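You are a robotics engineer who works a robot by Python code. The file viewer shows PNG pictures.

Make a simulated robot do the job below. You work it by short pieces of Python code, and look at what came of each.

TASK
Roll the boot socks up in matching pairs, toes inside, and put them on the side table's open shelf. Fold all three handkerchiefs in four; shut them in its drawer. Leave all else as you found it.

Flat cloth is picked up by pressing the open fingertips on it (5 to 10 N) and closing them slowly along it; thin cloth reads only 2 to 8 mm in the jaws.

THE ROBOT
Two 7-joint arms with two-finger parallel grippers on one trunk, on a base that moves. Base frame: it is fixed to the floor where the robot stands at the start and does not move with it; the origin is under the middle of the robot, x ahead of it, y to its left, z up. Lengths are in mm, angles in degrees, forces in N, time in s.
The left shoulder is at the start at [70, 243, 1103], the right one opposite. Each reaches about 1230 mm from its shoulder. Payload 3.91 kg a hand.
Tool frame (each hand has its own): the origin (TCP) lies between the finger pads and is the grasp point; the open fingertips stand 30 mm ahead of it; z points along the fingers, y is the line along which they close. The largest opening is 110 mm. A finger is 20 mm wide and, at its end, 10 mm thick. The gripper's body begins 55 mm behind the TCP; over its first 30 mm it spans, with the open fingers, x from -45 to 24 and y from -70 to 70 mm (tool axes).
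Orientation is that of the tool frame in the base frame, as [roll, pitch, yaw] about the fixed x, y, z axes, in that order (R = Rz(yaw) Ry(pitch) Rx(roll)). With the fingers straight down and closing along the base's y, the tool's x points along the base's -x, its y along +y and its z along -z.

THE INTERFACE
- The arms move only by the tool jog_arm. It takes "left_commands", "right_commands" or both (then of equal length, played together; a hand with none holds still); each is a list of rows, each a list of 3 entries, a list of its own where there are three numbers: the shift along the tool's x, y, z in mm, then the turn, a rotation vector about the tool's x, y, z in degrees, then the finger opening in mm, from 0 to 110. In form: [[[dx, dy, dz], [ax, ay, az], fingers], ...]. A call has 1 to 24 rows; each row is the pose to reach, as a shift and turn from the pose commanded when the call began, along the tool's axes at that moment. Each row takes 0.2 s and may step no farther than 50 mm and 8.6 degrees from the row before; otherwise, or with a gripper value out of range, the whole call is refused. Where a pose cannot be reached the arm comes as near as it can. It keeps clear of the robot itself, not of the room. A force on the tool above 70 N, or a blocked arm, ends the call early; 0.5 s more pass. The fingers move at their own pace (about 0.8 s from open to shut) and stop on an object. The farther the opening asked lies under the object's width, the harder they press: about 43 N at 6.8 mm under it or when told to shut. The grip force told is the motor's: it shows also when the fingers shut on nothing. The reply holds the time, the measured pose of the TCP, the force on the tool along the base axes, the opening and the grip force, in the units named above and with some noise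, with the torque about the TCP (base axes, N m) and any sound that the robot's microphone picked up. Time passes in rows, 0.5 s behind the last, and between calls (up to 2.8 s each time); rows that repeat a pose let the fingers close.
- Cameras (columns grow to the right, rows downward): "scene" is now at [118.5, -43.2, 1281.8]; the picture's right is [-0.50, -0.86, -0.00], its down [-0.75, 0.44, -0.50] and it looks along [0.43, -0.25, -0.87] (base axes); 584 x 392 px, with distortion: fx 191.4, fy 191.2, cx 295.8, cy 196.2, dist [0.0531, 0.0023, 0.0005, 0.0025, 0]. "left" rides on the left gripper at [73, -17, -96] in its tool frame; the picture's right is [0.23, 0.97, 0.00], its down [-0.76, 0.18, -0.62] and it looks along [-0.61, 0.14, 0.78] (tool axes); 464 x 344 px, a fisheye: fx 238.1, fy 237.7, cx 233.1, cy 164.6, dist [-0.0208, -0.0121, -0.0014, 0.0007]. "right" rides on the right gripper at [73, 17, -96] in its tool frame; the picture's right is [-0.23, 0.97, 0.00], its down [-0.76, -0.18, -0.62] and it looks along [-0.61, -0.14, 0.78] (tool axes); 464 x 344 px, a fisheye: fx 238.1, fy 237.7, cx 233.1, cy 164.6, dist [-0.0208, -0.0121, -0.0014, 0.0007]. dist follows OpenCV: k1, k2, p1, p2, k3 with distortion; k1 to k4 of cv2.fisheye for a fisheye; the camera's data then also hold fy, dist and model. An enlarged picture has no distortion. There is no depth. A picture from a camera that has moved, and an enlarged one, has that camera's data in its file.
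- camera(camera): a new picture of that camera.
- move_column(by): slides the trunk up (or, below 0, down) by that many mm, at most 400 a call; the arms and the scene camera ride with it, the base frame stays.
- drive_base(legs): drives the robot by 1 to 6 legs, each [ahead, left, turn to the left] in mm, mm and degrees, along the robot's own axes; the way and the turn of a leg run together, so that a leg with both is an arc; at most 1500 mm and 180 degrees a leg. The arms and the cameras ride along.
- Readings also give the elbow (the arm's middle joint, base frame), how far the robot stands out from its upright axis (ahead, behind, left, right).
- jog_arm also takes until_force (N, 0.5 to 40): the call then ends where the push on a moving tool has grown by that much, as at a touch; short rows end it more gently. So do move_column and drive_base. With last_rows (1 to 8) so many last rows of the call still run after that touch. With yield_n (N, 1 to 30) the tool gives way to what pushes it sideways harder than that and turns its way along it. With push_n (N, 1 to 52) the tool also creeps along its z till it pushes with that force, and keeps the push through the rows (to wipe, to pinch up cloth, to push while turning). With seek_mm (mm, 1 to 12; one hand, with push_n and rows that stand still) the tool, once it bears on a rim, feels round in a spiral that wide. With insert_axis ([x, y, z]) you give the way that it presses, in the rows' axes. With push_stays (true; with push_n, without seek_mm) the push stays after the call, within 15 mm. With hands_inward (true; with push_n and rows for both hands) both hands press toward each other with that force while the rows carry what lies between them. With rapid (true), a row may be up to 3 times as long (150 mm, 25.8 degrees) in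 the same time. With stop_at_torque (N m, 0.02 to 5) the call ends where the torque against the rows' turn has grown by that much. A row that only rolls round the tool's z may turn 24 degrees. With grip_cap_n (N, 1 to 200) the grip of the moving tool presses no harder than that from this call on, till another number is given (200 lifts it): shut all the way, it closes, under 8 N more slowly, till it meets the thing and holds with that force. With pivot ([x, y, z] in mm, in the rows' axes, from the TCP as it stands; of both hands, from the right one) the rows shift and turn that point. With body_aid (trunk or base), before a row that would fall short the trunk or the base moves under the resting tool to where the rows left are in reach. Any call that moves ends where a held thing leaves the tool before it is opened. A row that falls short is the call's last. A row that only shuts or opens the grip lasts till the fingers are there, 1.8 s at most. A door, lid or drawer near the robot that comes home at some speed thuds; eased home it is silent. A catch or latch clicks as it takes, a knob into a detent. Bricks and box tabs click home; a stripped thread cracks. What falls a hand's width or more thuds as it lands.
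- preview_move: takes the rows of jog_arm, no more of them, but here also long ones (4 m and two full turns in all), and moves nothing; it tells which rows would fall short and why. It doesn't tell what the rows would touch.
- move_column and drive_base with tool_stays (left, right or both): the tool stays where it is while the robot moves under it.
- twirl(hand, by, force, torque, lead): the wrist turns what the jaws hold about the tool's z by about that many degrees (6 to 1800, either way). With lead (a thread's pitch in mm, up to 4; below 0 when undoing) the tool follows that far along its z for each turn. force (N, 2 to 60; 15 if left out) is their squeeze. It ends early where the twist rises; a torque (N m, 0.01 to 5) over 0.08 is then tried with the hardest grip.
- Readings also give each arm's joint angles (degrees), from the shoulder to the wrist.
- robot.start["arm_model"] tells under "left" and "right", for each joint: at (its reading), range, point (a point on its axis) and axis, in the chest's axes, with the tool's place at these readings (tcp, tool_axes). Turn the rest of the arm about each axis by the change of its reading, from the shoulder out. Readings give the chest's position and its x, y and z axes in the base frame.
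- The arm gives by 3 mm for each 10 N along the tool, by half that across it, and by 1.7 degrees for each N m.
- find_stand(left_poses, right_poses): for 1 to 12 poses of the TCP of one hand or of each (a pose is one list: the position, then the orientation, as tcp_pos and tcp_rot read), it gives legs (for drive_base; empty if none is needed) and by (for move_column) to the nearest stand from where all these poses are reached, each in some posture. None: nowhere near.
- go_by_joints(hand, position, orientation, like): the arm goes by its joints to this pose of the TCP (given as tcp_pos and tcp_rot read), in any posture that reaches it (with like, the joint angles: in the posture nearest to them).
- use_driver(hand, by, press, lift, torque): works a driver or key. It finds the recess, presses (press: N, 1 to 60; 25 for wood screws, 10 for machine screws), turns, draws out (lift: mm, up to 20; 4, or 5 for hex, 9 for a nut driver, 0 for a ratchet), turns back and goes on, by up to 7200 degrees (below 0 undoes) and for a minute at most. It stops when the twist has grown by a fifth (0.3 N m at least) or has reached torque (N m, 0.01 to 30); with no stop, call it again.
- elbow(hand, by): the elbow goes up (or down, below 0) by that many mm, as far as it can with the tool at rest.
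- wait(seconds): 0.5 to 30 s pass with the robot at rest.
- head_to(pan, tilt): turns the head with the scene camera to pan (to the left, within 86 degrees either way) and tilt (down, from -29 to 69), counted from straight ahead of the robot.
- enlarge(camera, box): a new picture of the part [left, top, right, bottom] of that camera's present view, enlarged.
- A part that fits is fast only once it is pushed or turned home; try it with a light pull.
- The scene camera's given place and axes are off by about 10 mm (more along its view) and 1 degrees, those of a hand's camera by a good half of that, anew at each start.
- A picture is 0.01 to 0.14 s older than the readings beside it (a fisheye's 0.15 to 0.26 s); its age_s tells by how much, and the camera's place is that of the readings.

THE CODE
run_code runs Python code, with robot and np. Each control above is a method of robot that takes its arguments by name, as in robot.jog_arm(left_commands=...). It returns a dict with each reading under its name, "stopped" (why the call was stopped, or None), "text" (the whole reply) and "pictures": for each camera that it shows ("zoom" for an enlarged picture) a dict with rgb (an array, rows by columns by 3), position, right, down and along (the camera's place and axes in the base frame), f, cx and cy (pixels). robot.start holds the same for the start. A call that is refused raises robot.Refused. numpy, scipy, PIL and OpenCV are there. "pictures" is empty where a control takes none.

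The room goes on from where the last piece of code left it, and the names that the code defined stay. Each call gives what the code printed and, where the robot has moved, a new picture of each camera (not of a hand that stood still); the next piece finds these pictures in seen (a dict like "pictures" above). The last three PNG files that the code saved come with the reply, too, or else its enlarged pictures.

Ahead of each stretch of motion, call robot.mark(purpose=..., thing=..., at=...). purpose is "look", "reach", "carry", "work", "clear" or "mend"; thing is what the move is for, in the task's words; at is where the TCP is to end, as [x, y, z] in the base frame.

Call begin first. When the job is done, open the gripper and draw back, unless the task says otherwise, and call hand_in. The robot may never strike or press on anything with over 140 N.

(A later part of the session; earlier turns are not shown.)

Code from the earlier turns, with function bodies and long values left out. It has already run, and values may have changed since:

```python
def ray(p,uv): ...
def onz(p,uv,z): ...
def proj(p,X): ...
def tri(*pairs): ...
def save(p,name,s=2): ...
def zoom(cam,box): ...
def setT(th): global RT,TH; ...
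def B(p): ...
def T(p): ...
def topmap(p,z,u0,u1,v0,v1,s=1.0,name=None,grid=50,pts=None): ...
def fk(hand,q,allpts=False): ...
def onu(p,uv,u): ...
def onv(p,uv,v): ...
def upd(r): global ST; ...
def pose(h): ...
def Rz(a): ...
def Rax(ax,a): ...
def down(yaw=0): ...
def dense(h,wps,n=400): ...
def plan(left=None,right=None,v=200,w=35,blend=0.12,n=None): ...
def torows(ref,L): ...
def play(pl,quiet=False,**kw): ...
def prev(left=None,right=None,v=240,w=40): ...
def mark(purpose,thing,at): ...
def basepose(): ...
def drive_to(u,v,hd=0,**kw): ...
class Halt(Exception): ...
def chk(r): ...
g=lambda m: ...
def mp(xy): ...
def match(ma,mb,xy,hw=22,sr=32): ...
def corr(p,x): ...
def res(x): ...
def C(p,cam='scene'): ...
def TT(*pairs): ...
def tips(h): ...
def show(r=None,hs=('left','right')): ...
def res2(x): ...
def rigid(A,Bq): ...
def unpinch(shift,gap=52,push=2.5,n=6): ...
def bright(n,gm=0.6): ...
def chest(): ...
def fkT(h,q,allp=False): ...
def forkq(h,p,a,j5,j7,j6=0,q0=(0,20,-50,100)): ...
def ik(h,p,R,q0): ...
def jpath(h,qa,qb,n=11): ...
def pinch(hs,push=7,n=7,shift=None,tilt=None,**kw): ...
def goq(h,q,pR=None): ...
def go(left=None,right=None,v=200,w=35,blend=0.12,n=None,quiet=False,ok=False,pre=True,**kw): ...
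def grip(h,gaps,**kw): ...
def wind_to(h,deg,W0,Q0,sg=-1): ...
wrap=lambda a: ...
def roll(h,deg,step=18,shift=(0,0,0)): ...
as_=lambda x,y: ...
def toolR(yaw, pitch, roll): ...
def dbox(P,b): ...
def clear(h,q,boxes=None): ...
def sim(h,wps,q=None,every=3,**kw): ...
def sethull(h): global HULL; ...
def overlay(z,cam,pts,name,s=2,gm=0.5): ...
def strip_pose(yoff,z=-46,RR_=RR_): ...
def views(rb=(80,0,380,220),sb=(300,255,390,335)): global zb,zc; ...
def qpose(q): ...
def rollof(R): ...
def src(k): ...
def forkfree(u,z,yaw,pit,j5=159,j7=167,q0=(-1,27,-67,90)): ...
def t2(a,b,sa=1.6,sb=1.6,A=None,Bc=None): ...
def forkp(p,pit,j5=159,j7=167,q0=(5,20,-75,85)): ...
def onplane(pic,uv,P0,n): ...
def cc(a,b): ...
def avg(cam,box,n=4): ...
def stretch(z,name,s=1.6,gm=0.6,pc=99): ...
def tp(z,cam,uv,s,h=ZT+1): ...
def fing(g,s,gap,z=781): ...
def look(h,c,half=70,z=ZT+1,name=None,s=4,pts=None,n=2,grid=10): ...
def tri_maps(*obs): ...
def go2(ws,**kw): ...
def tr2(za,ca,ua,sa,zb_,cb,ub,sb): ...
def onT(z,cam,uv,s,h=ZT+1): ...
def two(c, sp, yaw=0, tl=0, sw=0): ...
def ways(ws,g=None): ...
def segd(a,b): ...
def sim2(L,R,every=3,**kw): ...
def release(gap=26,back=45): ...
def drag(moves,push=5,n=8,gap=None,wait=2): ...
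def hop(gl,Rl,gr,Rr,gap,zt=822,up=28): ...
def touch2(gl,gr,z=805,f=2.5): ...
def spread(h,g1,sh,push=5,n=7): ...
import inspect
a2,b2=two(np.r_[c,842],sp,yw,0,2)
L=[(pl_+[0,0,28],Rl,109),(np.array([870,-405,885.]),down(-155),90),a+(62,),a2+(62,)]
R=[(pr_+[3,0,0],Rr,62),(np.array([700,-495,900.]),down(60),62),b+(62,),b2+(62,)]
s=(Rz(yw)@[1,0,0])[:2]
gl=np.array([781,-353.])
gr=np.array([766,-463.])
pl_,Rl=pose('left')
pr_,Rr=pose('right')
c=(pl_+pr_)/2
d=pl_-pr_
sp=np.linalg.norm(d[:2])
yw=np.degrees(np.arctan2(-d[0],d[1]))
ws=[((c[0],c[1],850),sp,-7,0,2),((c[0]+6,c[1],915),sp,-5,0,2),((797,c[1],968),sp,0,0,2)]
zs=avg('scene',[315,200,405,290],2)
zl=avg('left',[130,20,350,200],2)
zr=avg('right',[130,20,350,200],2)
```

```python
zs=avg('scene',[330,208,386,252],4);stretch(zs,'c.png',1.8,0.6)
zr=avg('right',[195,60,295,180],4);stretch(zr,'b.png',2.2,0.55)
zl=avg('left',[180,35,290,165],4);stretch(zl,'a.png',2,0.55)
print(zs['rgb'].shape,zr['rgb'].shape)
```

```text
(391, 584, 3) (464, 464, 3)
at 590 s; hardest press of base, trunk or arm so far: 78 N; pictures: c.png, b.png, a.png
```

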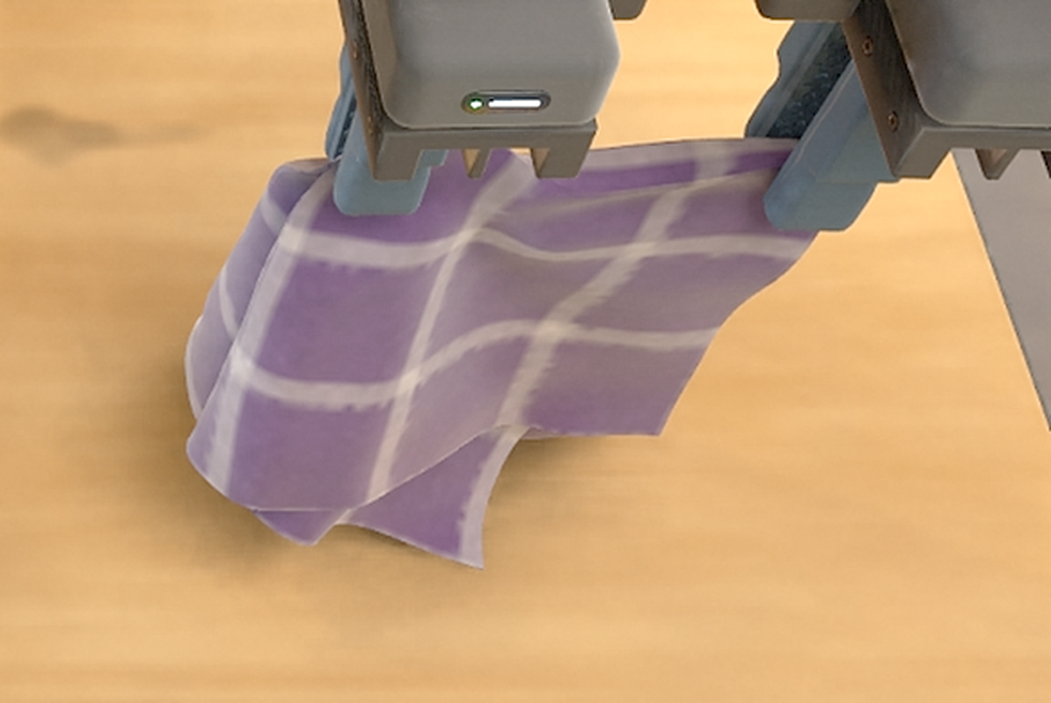

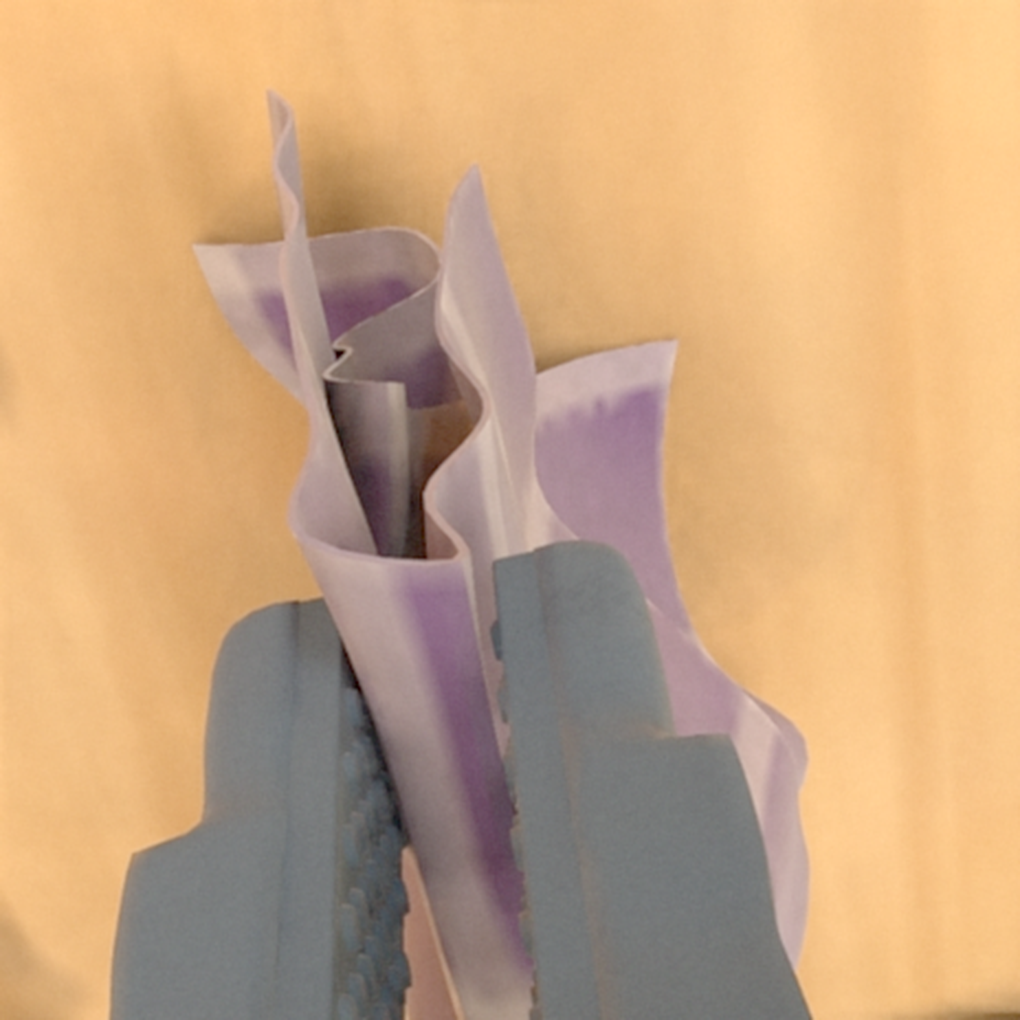

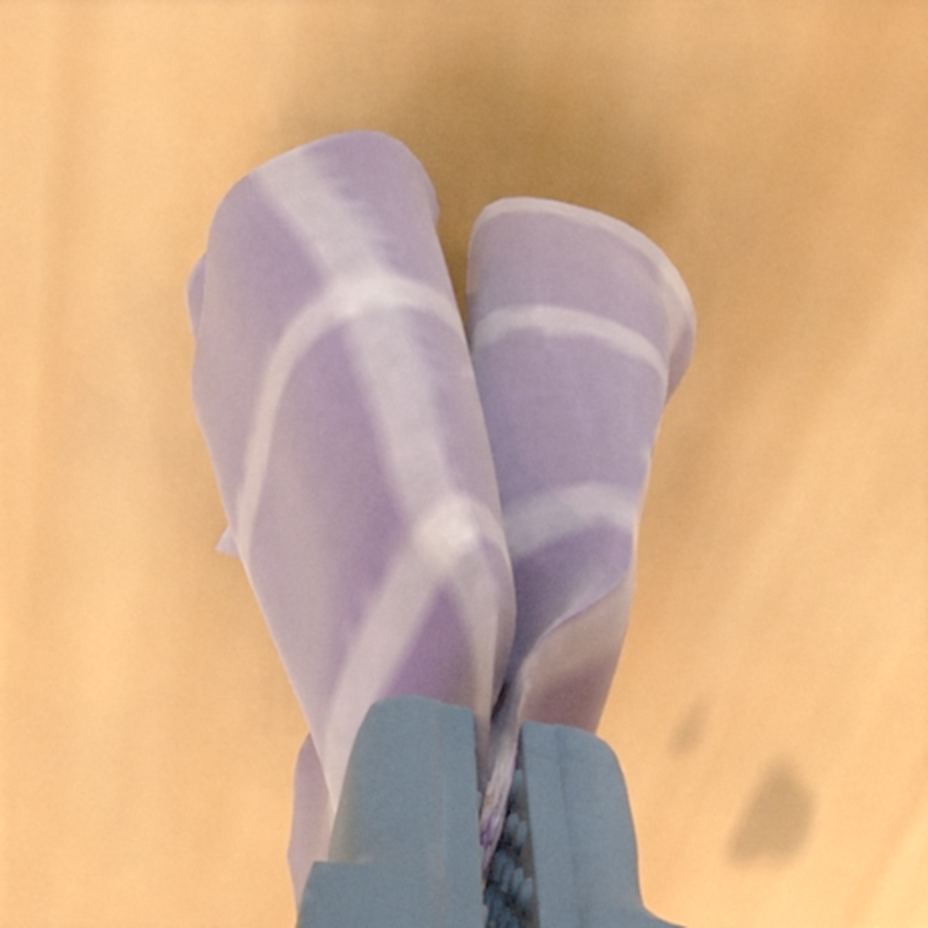

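```python
def pairF(pl,psi,thl,thr,sp=110,sw=2,adv=0):
    pl=np.array(pl,float);Y=Rz(psi);Ml=Y@Rax([1,0,0],thl);Mr=Y@Rax([1,0,0],thr)
    return (pl,Ml@Rax([1,0,0],-sw)@down(-90)),(pl+Mr@[0,-sp,-adv],Mr@Rax([1,0,0],sw)@down(90))
def waysF(ws):
    L=[];R=[]
    for w in ws:
        a,b=pairF(*w);L.append(a);R.append(b)
    return L,R
print([j['range'] for j in robot.start['arm_model']['left']['joints']] if 'joints' in robot.start['arm_model']['left'] else robot.start['arm_model']['left'].keys())
for psi in(-50,-70,-90):
    print('psi',psi)
    ws=[((800,-350,1010),psi*0.25,5,5),((810,-345,1045),psi*0.5,20,20),((825,-340,1070),psi*0.75,45,45),((835,-335,1080),psi*0.92,65,65),((840,-335,1085),psi,85,85)]
    L,R=waysF(ws);sim2(L,R,every=3,v=150,w=35)
```

```text
dict_keys(['at', 'range', 'point', 'axis', 'slides', 'tcp', 'tool_axes'])
psi -50
0 [797, -352, 970] [49, 6, -73, 100, 50, -104, -10] (210, 'upper', 'top') e0 | [794, -462, 970] [75, 66, -102, 122, 72, -69, -29] (244, 'hand', 'top') e0 arms 11
3 [804, -348, 1022] [56, 4, -77, 100, 54, -112, -21] (265, 'upper', 'top') e0 | [773, -450, 1002] [74, 71, -99, 127, 73, -62, -15] (270, 'hand', 'top') e0 arms 9
6 [814, -344, 1052] [70, 2, -90, 98, 59, -115, -25] (305, 'hand', 'top') e0 | [770, -428, 1003] [69, 75, -98, 129, 68, -43, -4] (259, 'hand', 'top') e0 arms 8
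9 [825, -340, 1070] [85, -4, -106, 97, 63, -115, -26] (299, 'hand', 'top') e0 | [780, -400, 992] [57, 75, -92, 129, 46, -23, 18] (200, 'hand', 'top') e0 arms 8
12 [834, -336, 1079] [95, -12, -121, 97, 64, -115, -26] (285, 'hand', 'top') e0 | [802, -368, 981] [20, 68, -57, 126, 5, -14, 50] (141, 'hand', 'top') e0 arms 9
15 [840, -335, 1085] [104, -23, -134, 96, 67, -115, -22] (269, 'hand', 'top') e1 | [830, -343, 976] [-2, 50, -31, 121, -9, -3, 49] (96, 'hand', 'top') e0 arms 10
16 [840, -335, 1085] [104, -23, -135, 96, 66, -115, -22] (269, 'hand', 'top') e4 | [833, -341, 975] [-3, 49, -29, 120, -10, -2, 48] (93, 'hand', 'top') e0 arms 10
psi -70
0 [797, -352, 969] [49, 7, -73, 100, 50, -103, -10] (209, 'upper', 'top') e0 | [794, -462, 969] [75, 66, -102, 122, 72, -69, -29] (243, 'hand', 'top') e0 arms 11
3 [801, -349, 1012] [55, 5, -76, 101, 54, -109, -23] (256, 'upper', 'top') e0 | [767, -451, 999] [74, 70, -100, 127, 71, -65, -11] (269, 'hand', 'top') e0 arms 9
6 [810, -345, 1043] [63, 4, -83, 101, 53, -114, -35] (303, 'hand', 'top') e0 | [754, -430, 1005] [70, 74, -98, 132, 63, -52, 7] (267, 'hand', 'top') e0 arms 8
9 [820, -342, 1061] [74, 1, -95, 102, 51, -115, -40] (303, 'hand', 'top') e0 | [759, -402, 997] [60, 75, -94, 134, 38, -38, 34] (230, 'hand', 'top') e0 arms 7
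12 [829, -338, 1074] [83, -2, -107, 104, 45, -115, -43] (294, 'hand', 'top') e0 | [776, -373, 987] [43, 71, -83, 134, -1, -36, 68] (175, 'hand', 'top') e0 arms 8
15 [837, -335, 1082] [93, -8, -121, 105, 39, -115, -39] (278, 'hand', 'top') e0 | [806, -349, 979] [29, 64, -72, 129, -36, -42, 92] (123, 'hand', 'top') e0 arms 9
18 [840, -335, 1085] [100, -17, -132, 104, 41, -115, -31] (266, 'hand', 'top') e0 | [831, -338, 975] [23, 59, -68, 124, -57, -45, 105] (93, 'hand', 'top') e0 arms 10
psi -90
0 [797, -352, 968] [49, 7, -73, 100, 50, -103, -10] (209, 'upper', 'top') e0 | [794, -462, 968] [75, 66, -102, 122, 71, -69, -29] (242, 'hand', 'top') e0 arms 11
3 [800, -350, 1004] [54, 6, -76, 101, 54, -107, -25] (250, 'upper', 'top') e0 | [764, -452, 995] [74, 70, -100, 128, 70, -67, -9] (266, 'hand', 'top') e0 arms 9
6 [807, -347, 1033] [61, 5, -82, 101, 54, -110, -38] (299, 'hand', 'top') e0 | [744, -429, 1005] [70, 73, -98, 133, 62, -58, 13] (270, 'hand', 'top') e0 arms 8
9 [815, -343, 1054] [69, 4, -90, 104, 48, -112, -48] (304, 'hand', 'top') e0 | [742, -402, 1002] [63, 73, -95, 137, 40, -50, 40] (255, 'hand', 'top') e0 arms 7
12 [824, -340, 1068] [76, 3, -99, 107, 39, -111, -56] (300, 'hand', 'top') e0 | [754, -372, 993] [51, 70, -90, 138, 9, -52, 70] (206, 'hand', 'top') e0 arms 8
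15 [833, -336, 1078] [82, 2, -109, 111, 26, -108, -59] (289, 'hand', 'top') e0 | [780, -348, 983] [42, 63, -86, 135, -18, -63, 89] (155, 'hand', 'top') e0 arms 9
18 [838, -335, 1083] [87, 0, -119, 112, 10, -109, -57] (272, 'hand', 'top') e0 | [817, -337, 977] [37, 56, -85, 128, -42, -72, 99] (107, 'hand', 'top') e0 arms 9
20 [840, -335, 1085] [88, -1, -123, 112, 5, -110, -56] (266, 'hand', 'top') e0 | [830, -335, 975] [36, 54, -84, 125, -49, -75, 102] (93, 'hand', 'top') e0 arms 10
at 590 s; hardest press of base, trunk or arm so far: 78 N; pictures: none, as the robot has not moved
```

```python
print(robot.start['arm_model']['left']['range'],robot.start['arm_model']['right']['range'])
psi=-92
wsF=[((800,-350,1005),psi*0.27,4,4,110,2.5),((812,-345,1035),psi*0.55,18,18,110,3),((828,-340,1055),psi*0.8,42,42,110,3),((840,-335,1065),psi*0.95,64,64,110,3),((845,-335,1070),psi,84,84,110,3)]
L,R=waysF(wsF)
mark('mend','purple handkerchief',R[-1][0])
r=go(L,R,v=130,w=32)
zs=avg('scene',[305,165,405,255],3);stretch(zs,'c.png',1.7,0.6)
zr=avg('right',[130,20,350,220],3);stretch(zr,'b.png',2,0.55)
zl=avg('left',[130,20,350,220],3);stretch(zl,'a.png',1.6,0.55)
```

```text
[[-66.0, 170.0], [-23.0, 147.0], [-147.0, 147.0], [2.0, 144.0], [-164.0, 164.0], [-115.0, 115.0], [-172.0, 172.0]] [[-66.0, 170.0], [-23.0, 147.0], [-147.0, 147.0], [2.0, 144.0], [-164.0, 164.0], [-115.0, 115.0], [-172.0, 172.0]]
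left t 594.9 p [ 846.  -335.3 1070.2] z [0.99, -0.04, -0.16] y [-0.04, -1.0, -0.0] F [-0.3  1.  -2. ] gap 3.1 gf 13.0 q [88, -1, -124, 112, 6, -107, -54] elb [ 814.   68. 1369.]
right t 594.9 p [ 834.1 -334.9  960.8] z [1.0, -0.04, -0.05] y [0.04, 1.0, -0.0] F [ 0.2 -1.   1.4] gap 2.4 gf 7.8 q [38, 52, -88, 123, -49, -79, 104] elb [ 503. -784. 1123.]
at 596 s; hardest press of base, trunk or arm so far: 78 N; pictures: scene, right, left, c.png, b.png, a.png
```

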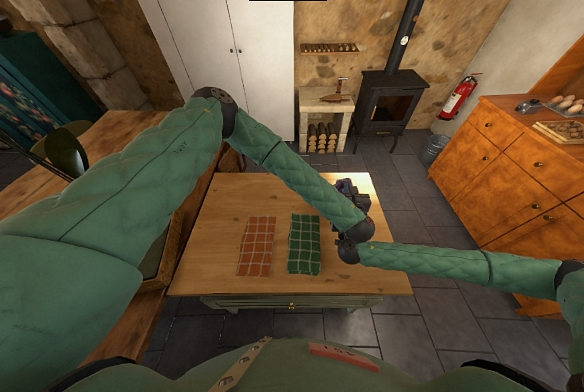

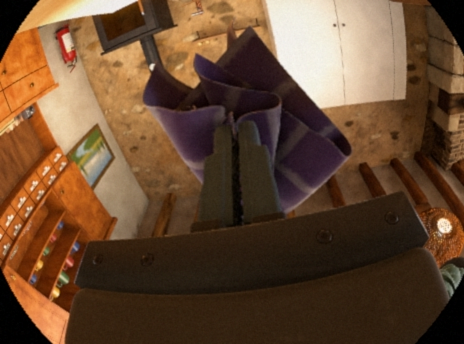

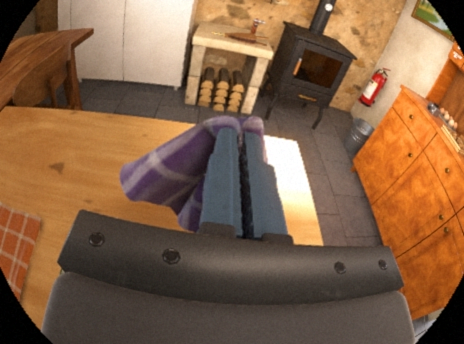

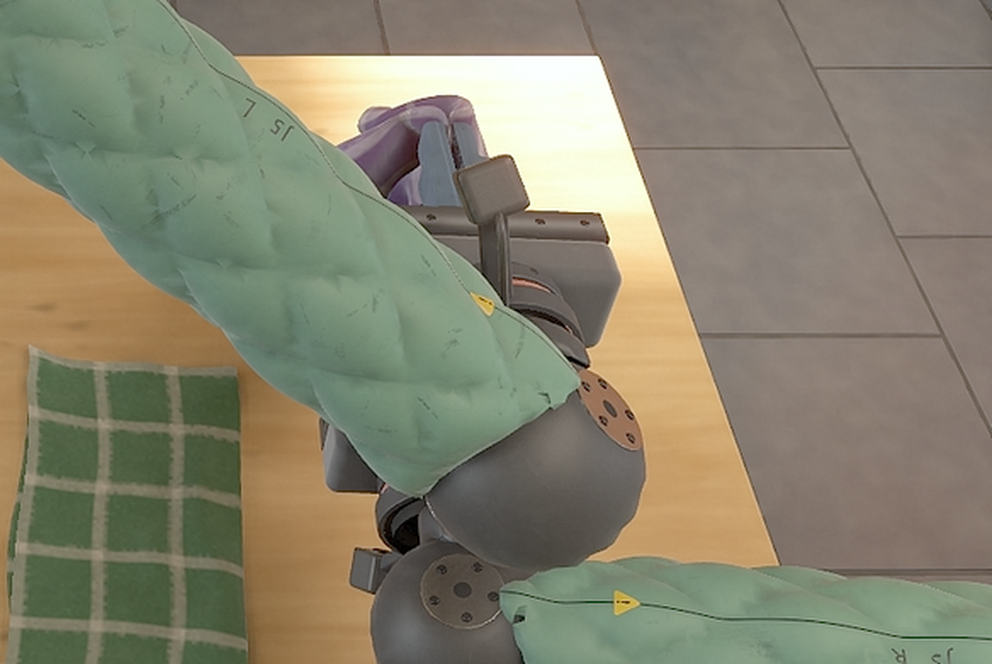

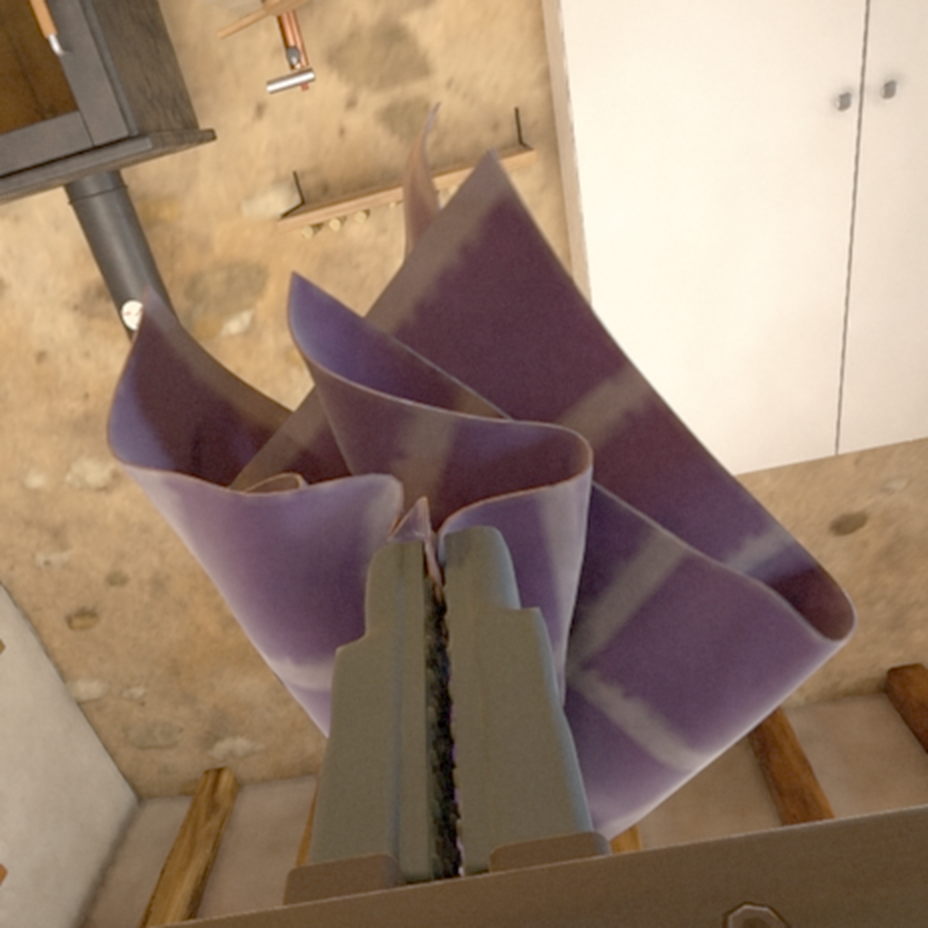

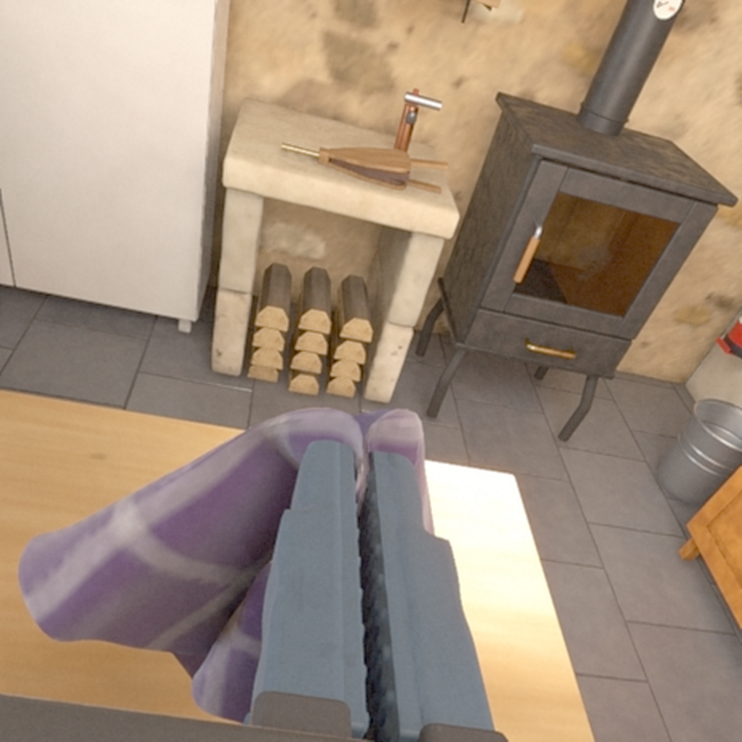

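```python
zr=avg('right',[150,30,290,150],6);stretch(zr,'b.png',2.2,0.5,pc=60)
zr2=avg('right',[165,80,245,140],6);stretch(zr2,'a.png',2.2,0.5,pc=85)
print(zr['rgb'].shape,zr2['rgb'].shape)
```

```text
(464, 464, 3) (464, 464, 3)
at 596 s; hardest press of base, trunk or arm so far: 78 N; pictures: b.png, a.png
```

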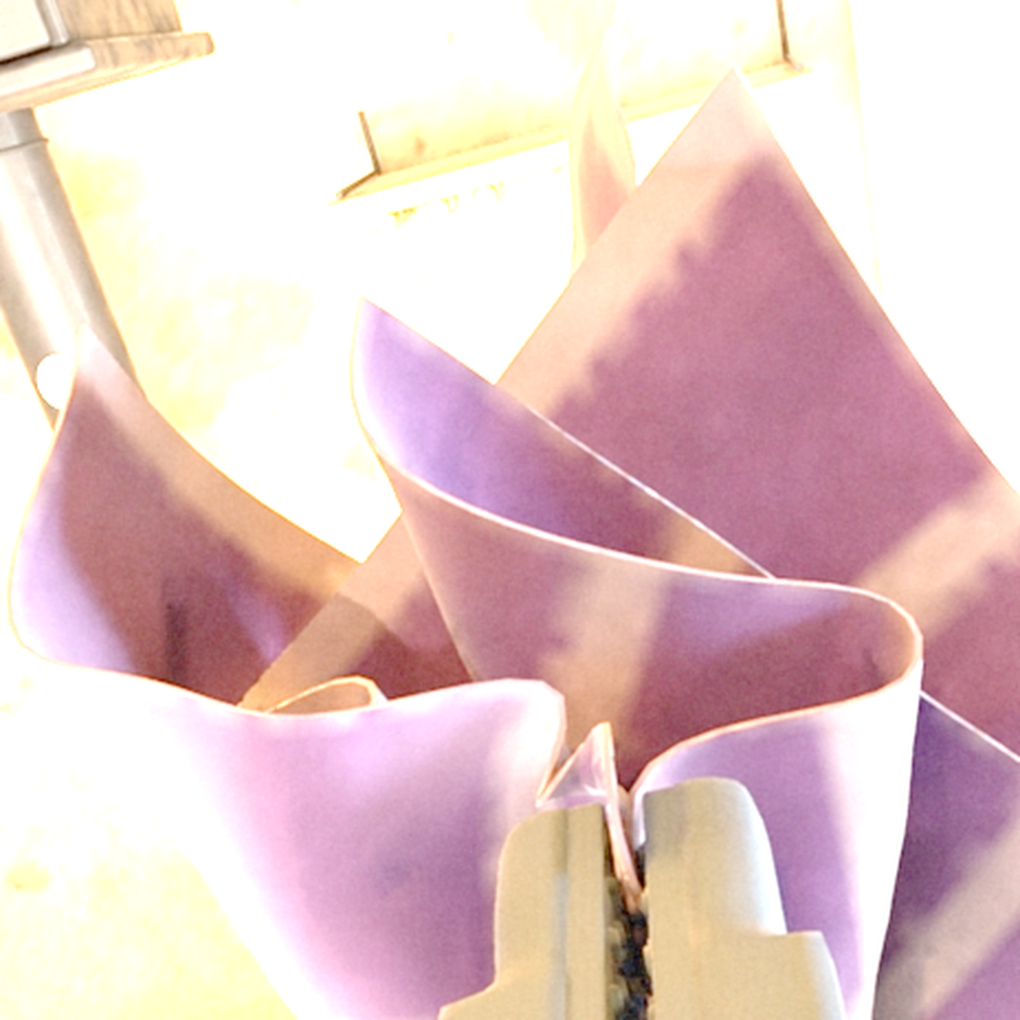

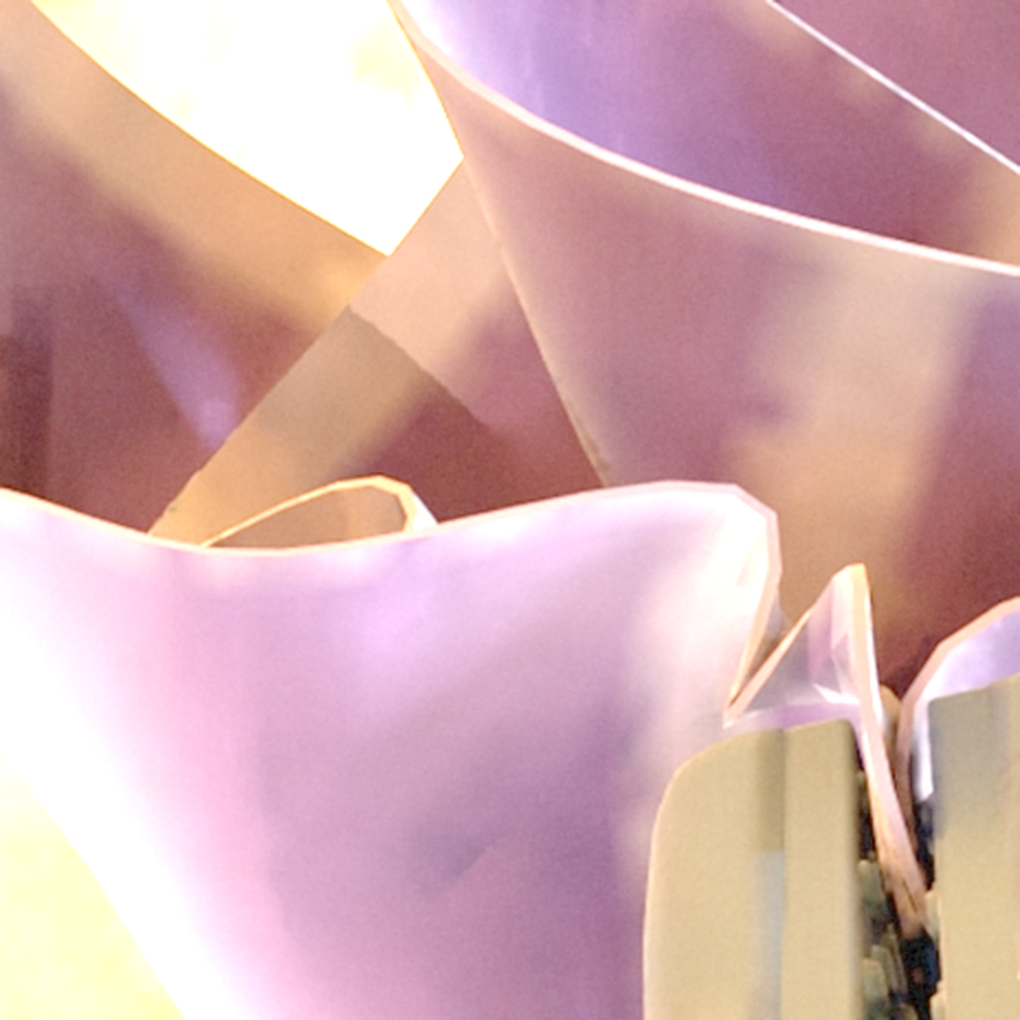

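```python
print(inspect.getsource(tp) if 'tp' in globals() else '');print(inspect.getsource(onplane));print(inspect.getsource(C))
zr=avg('right',[130,20,350,220],3)
P=C(zr,'right');cen=pose('left')[0]+np.array([5,0,10.])
def rayT(P,uv,s=1):
    o=T(P['position']);X=onplane(P,np.array(uv,float)/s,2000.) if False else None
    x=(uv[0]/s-P['cx'])/P['f'];y=(uv[1]/s-P['cy'])/P['f']
    d=np.array(P['along'])+x*np.array(P['right'])+y*np.array(P['down']);d=d@RT;return np.array(P['position'])@RT,d/np.linalg.norm(d)
def onsph(P,uv,c,r,s=1):
    o,d=rayT(P,uv,s);b=d@(c-o);q=b*b-((c-o)@(c-o)-r*r)
    return (o+d*(b-np.sqrt(q))).round() if q>0 else ('miss',(o+d*b).round(),round(np.linalg.norm(o+d*b-c)))
for nm,uv,rr in[('inner ridge',(225,495),158),('inner loop',(297,478),160),('inner corner a',(490,152),215),('inner corner b',(435,103),215),('outer corner R',(295,275),198),('outer corner L',(150,290),198),('lobe',(855,620),147),('outerL bend',(120,455),160),('outerR bend',(590,460),148)]:
    print(nm,onsph(P,uv,cen,rr,2))
print(pose('right')[0],cen)
```

```text
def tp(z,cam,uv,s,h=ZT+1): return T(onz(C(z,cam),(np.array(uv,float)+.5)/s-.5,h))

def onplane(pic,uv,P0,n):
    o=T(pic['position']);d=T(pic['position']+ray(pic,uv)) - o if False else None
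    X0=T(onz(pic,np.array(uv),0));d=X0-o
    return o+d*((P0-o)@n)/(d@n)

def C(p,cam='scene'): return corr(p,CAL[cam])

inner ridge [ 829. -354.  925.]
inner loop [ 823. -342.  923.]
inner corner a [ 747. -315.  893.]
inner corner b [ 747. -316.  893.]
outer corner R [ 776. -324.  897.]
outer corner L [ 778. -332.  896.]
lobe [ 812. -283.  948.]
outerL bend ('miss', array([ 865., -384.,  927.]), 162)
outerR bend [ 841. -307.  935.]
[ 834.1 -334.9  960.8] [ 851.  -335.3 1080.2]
at 596 s; hardest press of base, trunk or arm so far: 78 N; pictures: 999_zoom.png, 1000_zoom.png, 1001_zoom.png
```

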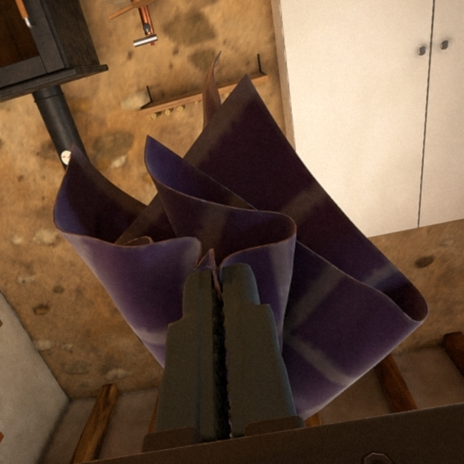

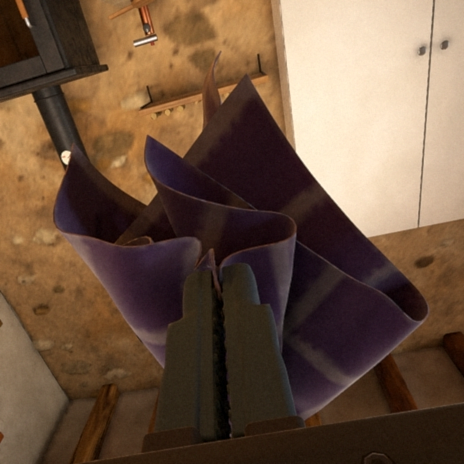

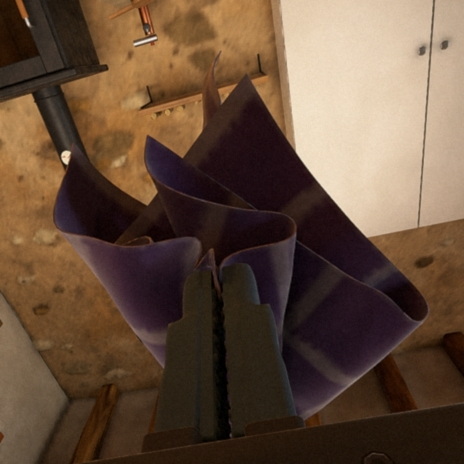

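```python
pr_,Rr=pose('right')
r=go(right=[(pr_+[3,-6,0],Rr,20),(pr_+[6,-20,0],Rr,70)],v=60)
zr=avg('right',[130,20,350,220],4);stretch(zr,'b.png',2.2,0.5,pc=80)
zs=avg('scene',[320,165,390,215],3);stretch(zs,'c.png',1.5,0.6)
```

```text
right t 597.3 p [ 839.7 -355.1  960.3] z [1.0, -0.04, -0.05] y [0.04, 1.0, -0.0] F [-0.2 -0.9  0.7] gap 69.9 gf 0.1 q [39, 54, -88, 123, -49, -77, 105] elb [ 498. -796. 1137.]
at 598 s; hardest press of base, trunk or arm so far: 78 N; pictures: scene, right, b.png, c.png
```

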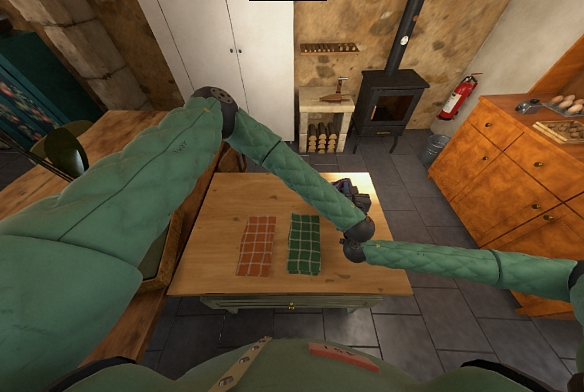

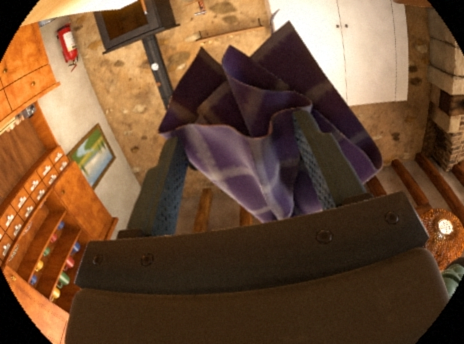

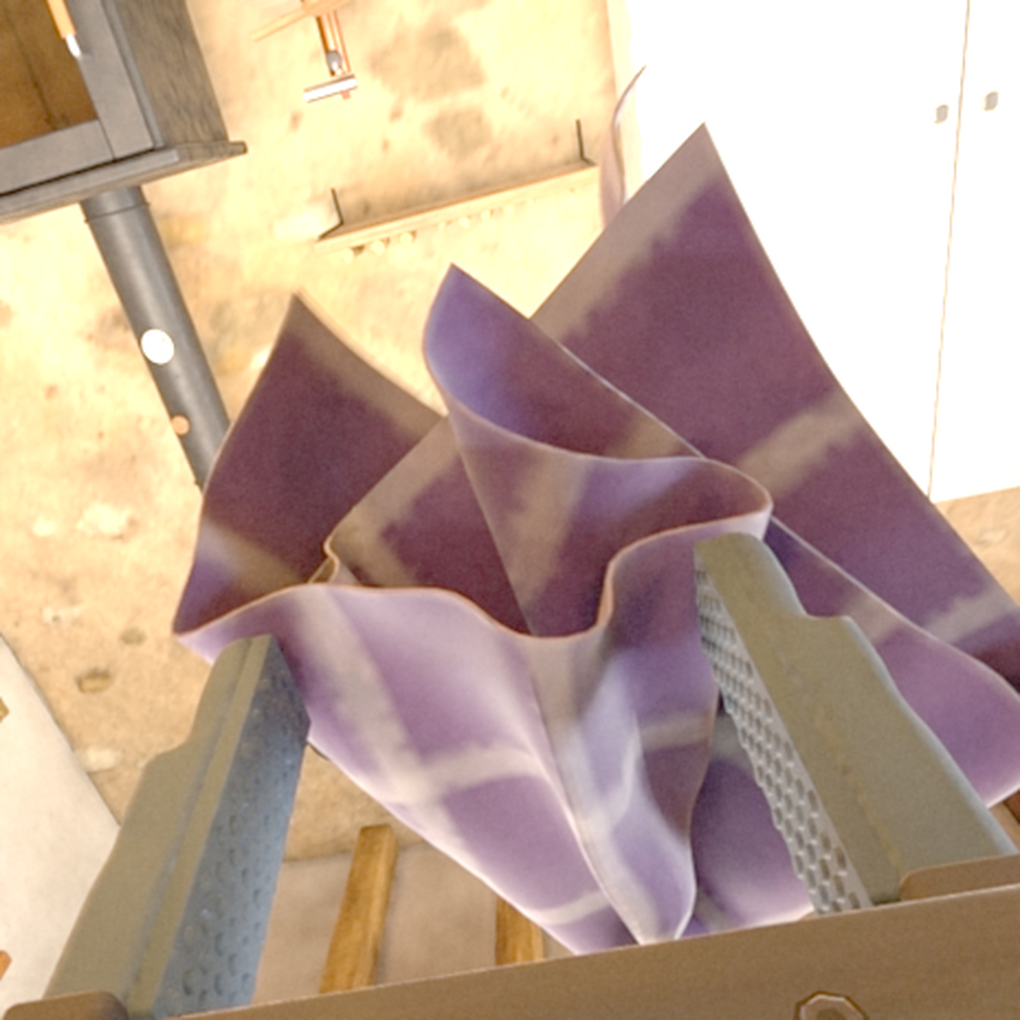

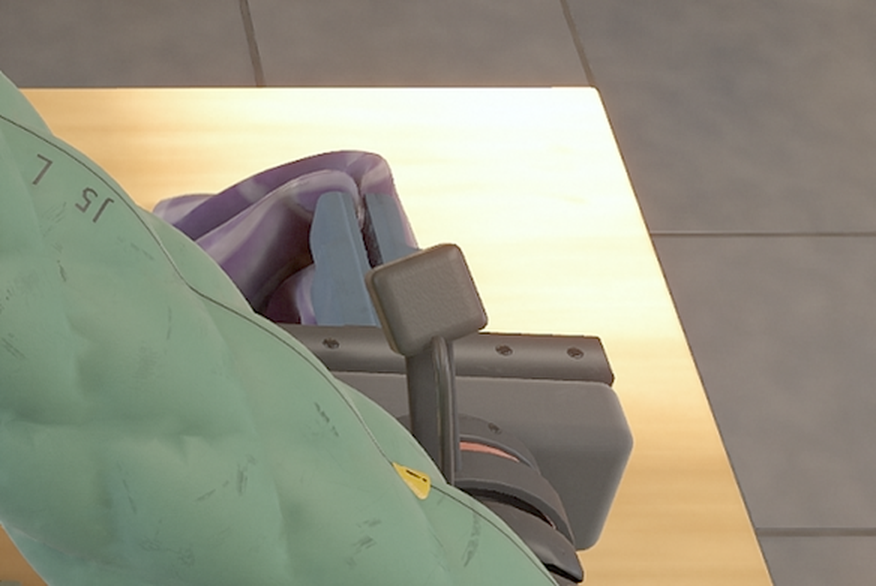

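```python
P1=P;P2=C(zr,'right')
def tri(Pa,ua,sa,Pb,ub,sb):
    o1,d1=rayT(Pa,ua,sa);o2,d2=rayT(Pb,ub,sb)
    t=np.linalg.lstsq(np.c_[d1,-d2],o2-o1,rcond=None)[0];a=o1+d1*t[0];b=o2+d2*t[1]
    return ((a+b)/2).round(),round(np.linalg.norm(a-b),1),round(np.linalg.norm((a+b)/2-cen))
for nm,ua,ub in[('inner corner a',(490,152),(705,125)),('inner corner b',(437,103),(644,67)),('outer corner R',(295,275),(452,263)),('outer corner L',(150,290),(297,293)),('stripe on a edge',(640,370),(835,392))]:
    print(nm,tri(P1,ua,2,P2,ub,2.2))
def onsph2(P,uv,c,r,s=1):
    o,d=rayT(P,uv,s);b=d@(c-o);q=b*b-((c-o)@(c-o)-r*r)
    return [(o+d*(b+k*np.sqrt(q))).round() for k in(-1,1)] if q>0 else ('miss',(o+d*b).round(),round(np.linalg.norm(o+d*b-c)))
for nm,uv in[('outer mid',(545,640)),('outer stripe L',(315,586)),('inner ridge',(328,545)),('outer bendL',(178,630)),('outer bendR',(770,505)),('outer mid/y1 cross',(560,770))]:
    o,d=rayT(P2,uv,2.2);print(nm,[(o+d*(z-o[2])/d[2]).round().tolist() for z in(930,940,950,960)])
zr2=avg('right',[160,70,300,160],6);stretch(zr2,'a.png',2.2,0.45,pc=85)
zs=avg('scene',[322,168,372,204],4);stretch(zs,'c.png',1.5,0.5)
zl=avg('left',[100,80,300,260],4);stretch(zl,'b.png',2,0.5)
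```

```text
inner corner a (array([ 870., -314.,  899.]), np.float64(0.4), 184)
inner corner b (array([ 873., -320.,  891.]), np.float64(0.3), 191)
outer corner R (array([ 875., -347.,  907.]), np.float64(1.7), 175)
outer corner L (array([ 862., -366.,  904.]), np.float64(0.3), 180)
stripe on a edge (array([ 891., -293.,  940.]), np.float64(0.2), 152)
outer mid [[809.0, -340.0, 930.0], [827.0, -342.0, 940.0], [845.0, -343.0, 950.0], [863.0, -345.0, 960.0]]
outer stripe L [[832.0, -367.0, 930.0], [855.0, -375.0, 940.0], [879.0, -384.0, 950.0], [903.0, -392.0, 960.0]]
inner ridge [[844.0, -367.0, 930.0], [871.0, -376.0, 940.0], [898.0, -385.0, 950.0], [925.0, -393.0, 960.0]]
outer bendL [[827.0, -382.0, 930.0], [850.0, -395.0, 940.0], [872.0, -408.0, 950.0], [895.0, -420.0, 960.0]]
outer bendR [[829.0, -317.0, 930.0], [852.0, -312.0, 940.0], [875.0, -307.0, 950.0], [898.0, -302.0, 960.0]]
outer mid/y1 cross [[791.0, -340.0, 930.0], [803.0, -341.0, 940.0], [816.0, -342.0, 950.0], [829.0, -344.0, 960.0]]
at 599 s; hardest press of base, trunk or arm so far: 78 N; pictures: a.png, c.png, b.png
```

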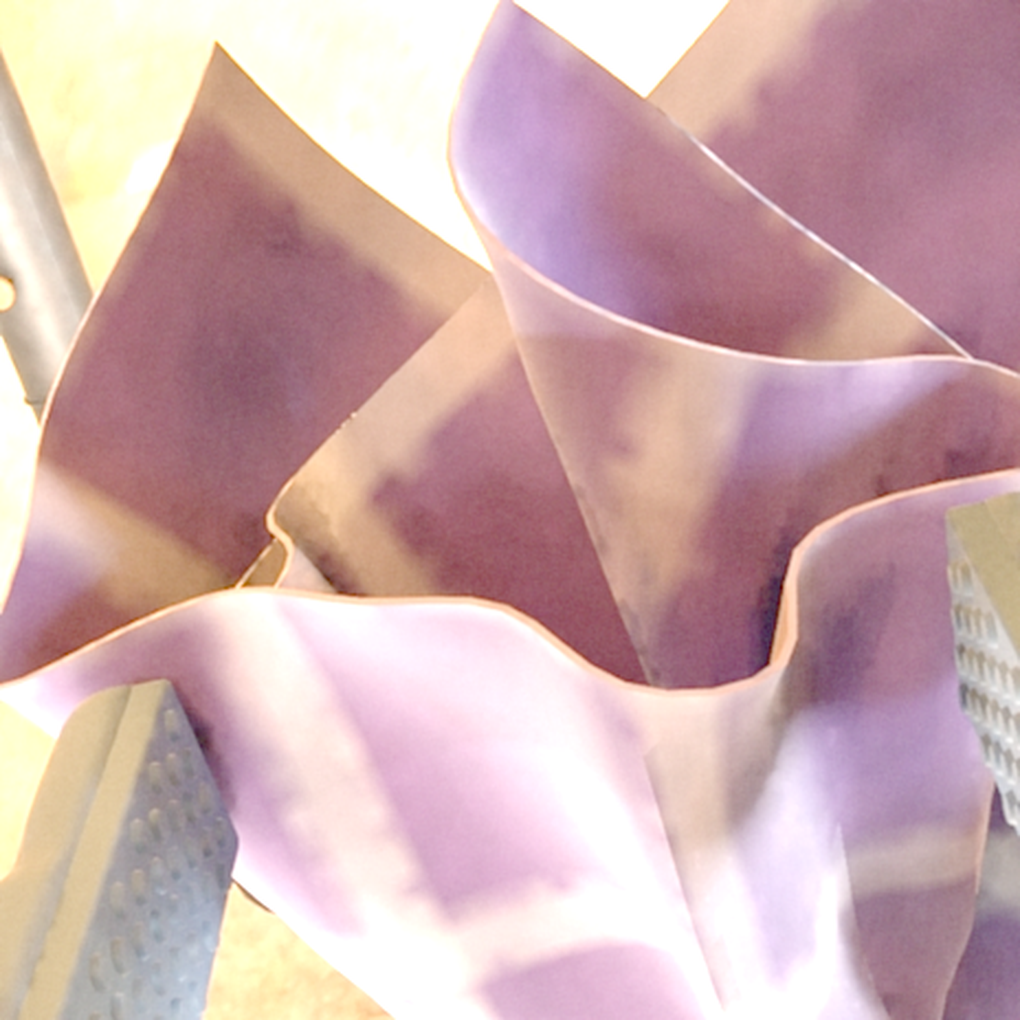

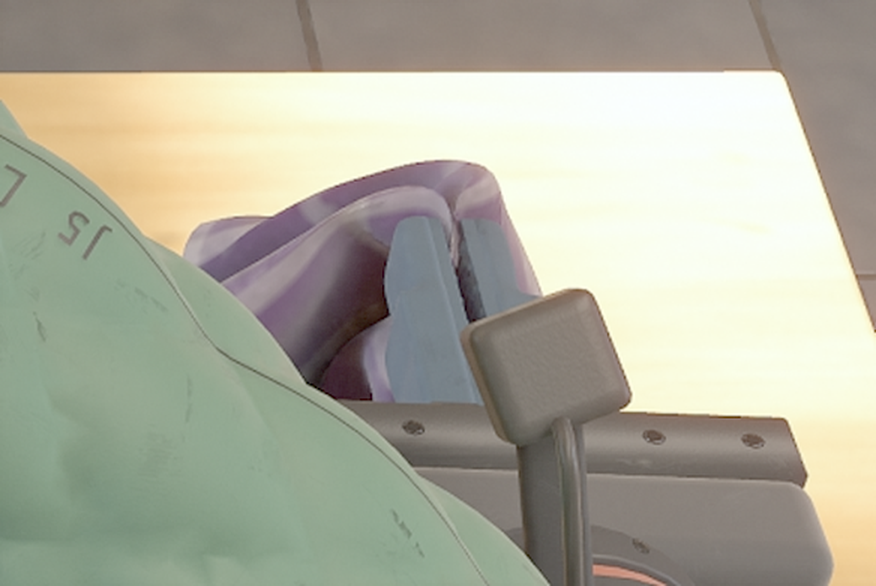

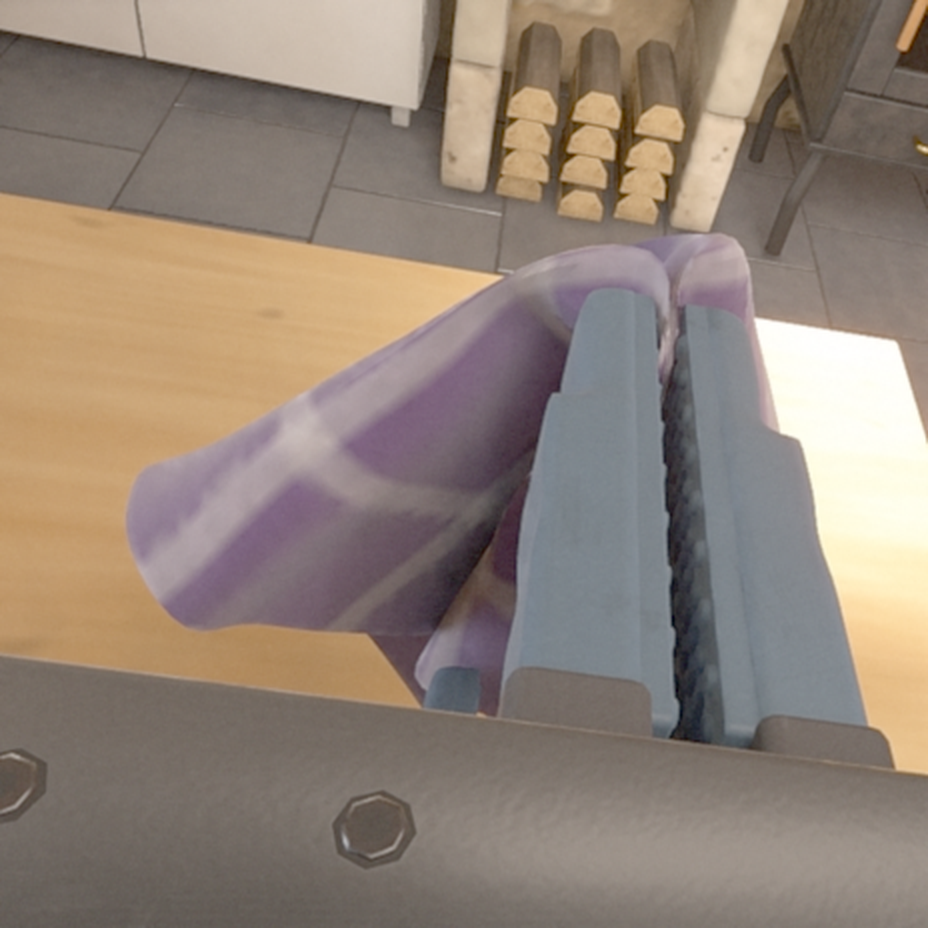

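```python
pl_,Rl=pose('left');pr_,Rr=pose('right')
def stateA(pl,az,swing,bl=0,d=112,back=0,side=0,up=0):
    # az: azimuth of the left camera's side; swing: 0 = left upright, 90 = left level
    Y=Rz(az);M=Y@Rax([0,1,0],-swing)
    RL=Y@Rax([0,1,0],-(swing-bl))@down(180)
    RR=M@toolR(180,0,180)
    return (np.array(pl,float),RL),(np.array(pl,float)+M@[back,side,-d+up],RR)
for az in(-90,-115):
    print('az',az)
    a,b=stateA((800,-330,1090),az,0,back=90)
    L=[(np.array([840,-330,1080.]),toolR(az*0.4,25,0)),(np.array([820,-330,1088.]),toolR(az*0.8,55,0)),a]
    R=[(pr_+[-50,-40,-5],Rz(15)@Rr),(pr_+[-70,-90,0],Rz((180+az)*0.7)@Rr),b]
    sim2(L,R,every=3,v=150,w=38)
```

```text
az -90
0 [846, -335, 1071] [89, -1, -124, 112, 5, -104, -55] (255, 'hand', 'top') e0 | [837, -357, 960] [39, 55, -89, 123, -49, -76, 106] (78, 'hand', 'top') e0 arms 17
3 [843, -332, 1076] [94, 4, -126, 118, 3, -84, -58] (270, 'hand', 'top') e0 | [810, -379, 957] [39, 61, -91, 124, -55, -68, 111] (75, 'hand', 'top') e0 arms 54
6 [837, -330, 1081] [101, 8, -129, 120, 5, -58, -63] (289, 'hand', 'top') e0 | [787, -402, 956] [40, 67, -94, 124, -66, -54, 121] (74, 'hand', 'top') e0 arms 103
9 [828, -330, 1085] [111, 5, -134, 118, 14, -34, -71] (310, 'hand', 'top') e0 | [778, -425, 958] [45, 73, -97, 120, -97, -36, 151] (76, 'hand', 'top') e0 arms 143
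12 [818, -330, 1088] [123, -6, -143, 114, 21, -9, -74] (332, 'hand', 'top') e0 | [774, -441, 962] [89, 66, -147, 115, -116, -48, 172] (75, 'hand', 'top') e8 arms 164
15 [807, -330, 1089] [131, -18, -147, 110, -25, 12, -26] (355, 'hand', 'top') e0 | [789, -429, 971] [88, 60, -147, 112, -124, -52, 172] (67, 'hand', 'top') e34 arms 142
18 [800, -330, 1090] [133, -22, -146, 106, -26, 26, -28] (365, 'hand', 'top') e0 | [800, -420, 978] [88, 56, -147, 109, -129, -56, 172] (60, 'hand', 'top') e48 arms 124
az -115
0 [846, -335, 1071] [89, -1, -124, 112, 5, -104, -55] (255, 'hand', 'top') e0 | [838, -357, 960] [39, 55, -89, 122, -49, -76, 106] (78, 'hand', 'top') e0 arms 16
3 [843, -333, 1075] [95, 4, -128, 118, 1, -83, -57] (267, 'hand', 'top') e0 | [815, -374, 958] [39, 60, -91, 124, -53, -69, 110] (75, 'hand', 'top') e0 arms 48
6 [840, -330, 1080] [101, 9, -131, 120, -4, -57, -59] (282, 'hand', 'top') e0 | [793, -394, 956] [39, 65, -93, 125, -60, -61, 116] (73, 'hand', 'top') e0 arms 93
9 [832, -330, 1083] [109, 8, -135, 118, -3, -32, -64] (300, 'hand', 'top') e0 | [782, -414, 957] [41, 70, -94, 124, -72, -49, 127] (75, 'hand', 'top') e0 arms 130
12 [824, -330, 1086] [117, 3, -139, 114, -4, -8, -67] (320, 'hand', 'top') e0 | [774, -435, 959] [43, 74, -96, 121, -91, -38, 146] (77, 'hand', 'top') e0 arms 160
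15 [814, -330, 1089] [125, -8, -144, 110, -6, 9, -68] (341, 'hand', 'top') e0 | [768, -436, 965] [49, 75, -100, 119, -115, -35, 168] (81, 'hand', 'top') e0 arms 160
18 [804, -330, 1090] [132, -20, -147, 107, -19, 21, -58] (360, 'hand', 'top') e0 | [763, -418, 975] [89, 65, -147, 117, -115, -49, 172] (87, 'hand', 'top') e1 arms 134
20 [800, -330, 1090] [133, -23, -147, 106, -24, 26, -55] (365, 'hand', 'top') e0 | [762, -412, 978] [89, 64, -147, 117, -117, -50, 172] (87, 'hand', 'top') e7 arms 124
at 599 s; hardest press of base, trunk or arm so far: 78 N; pictures: none, as the robot has not moved
```

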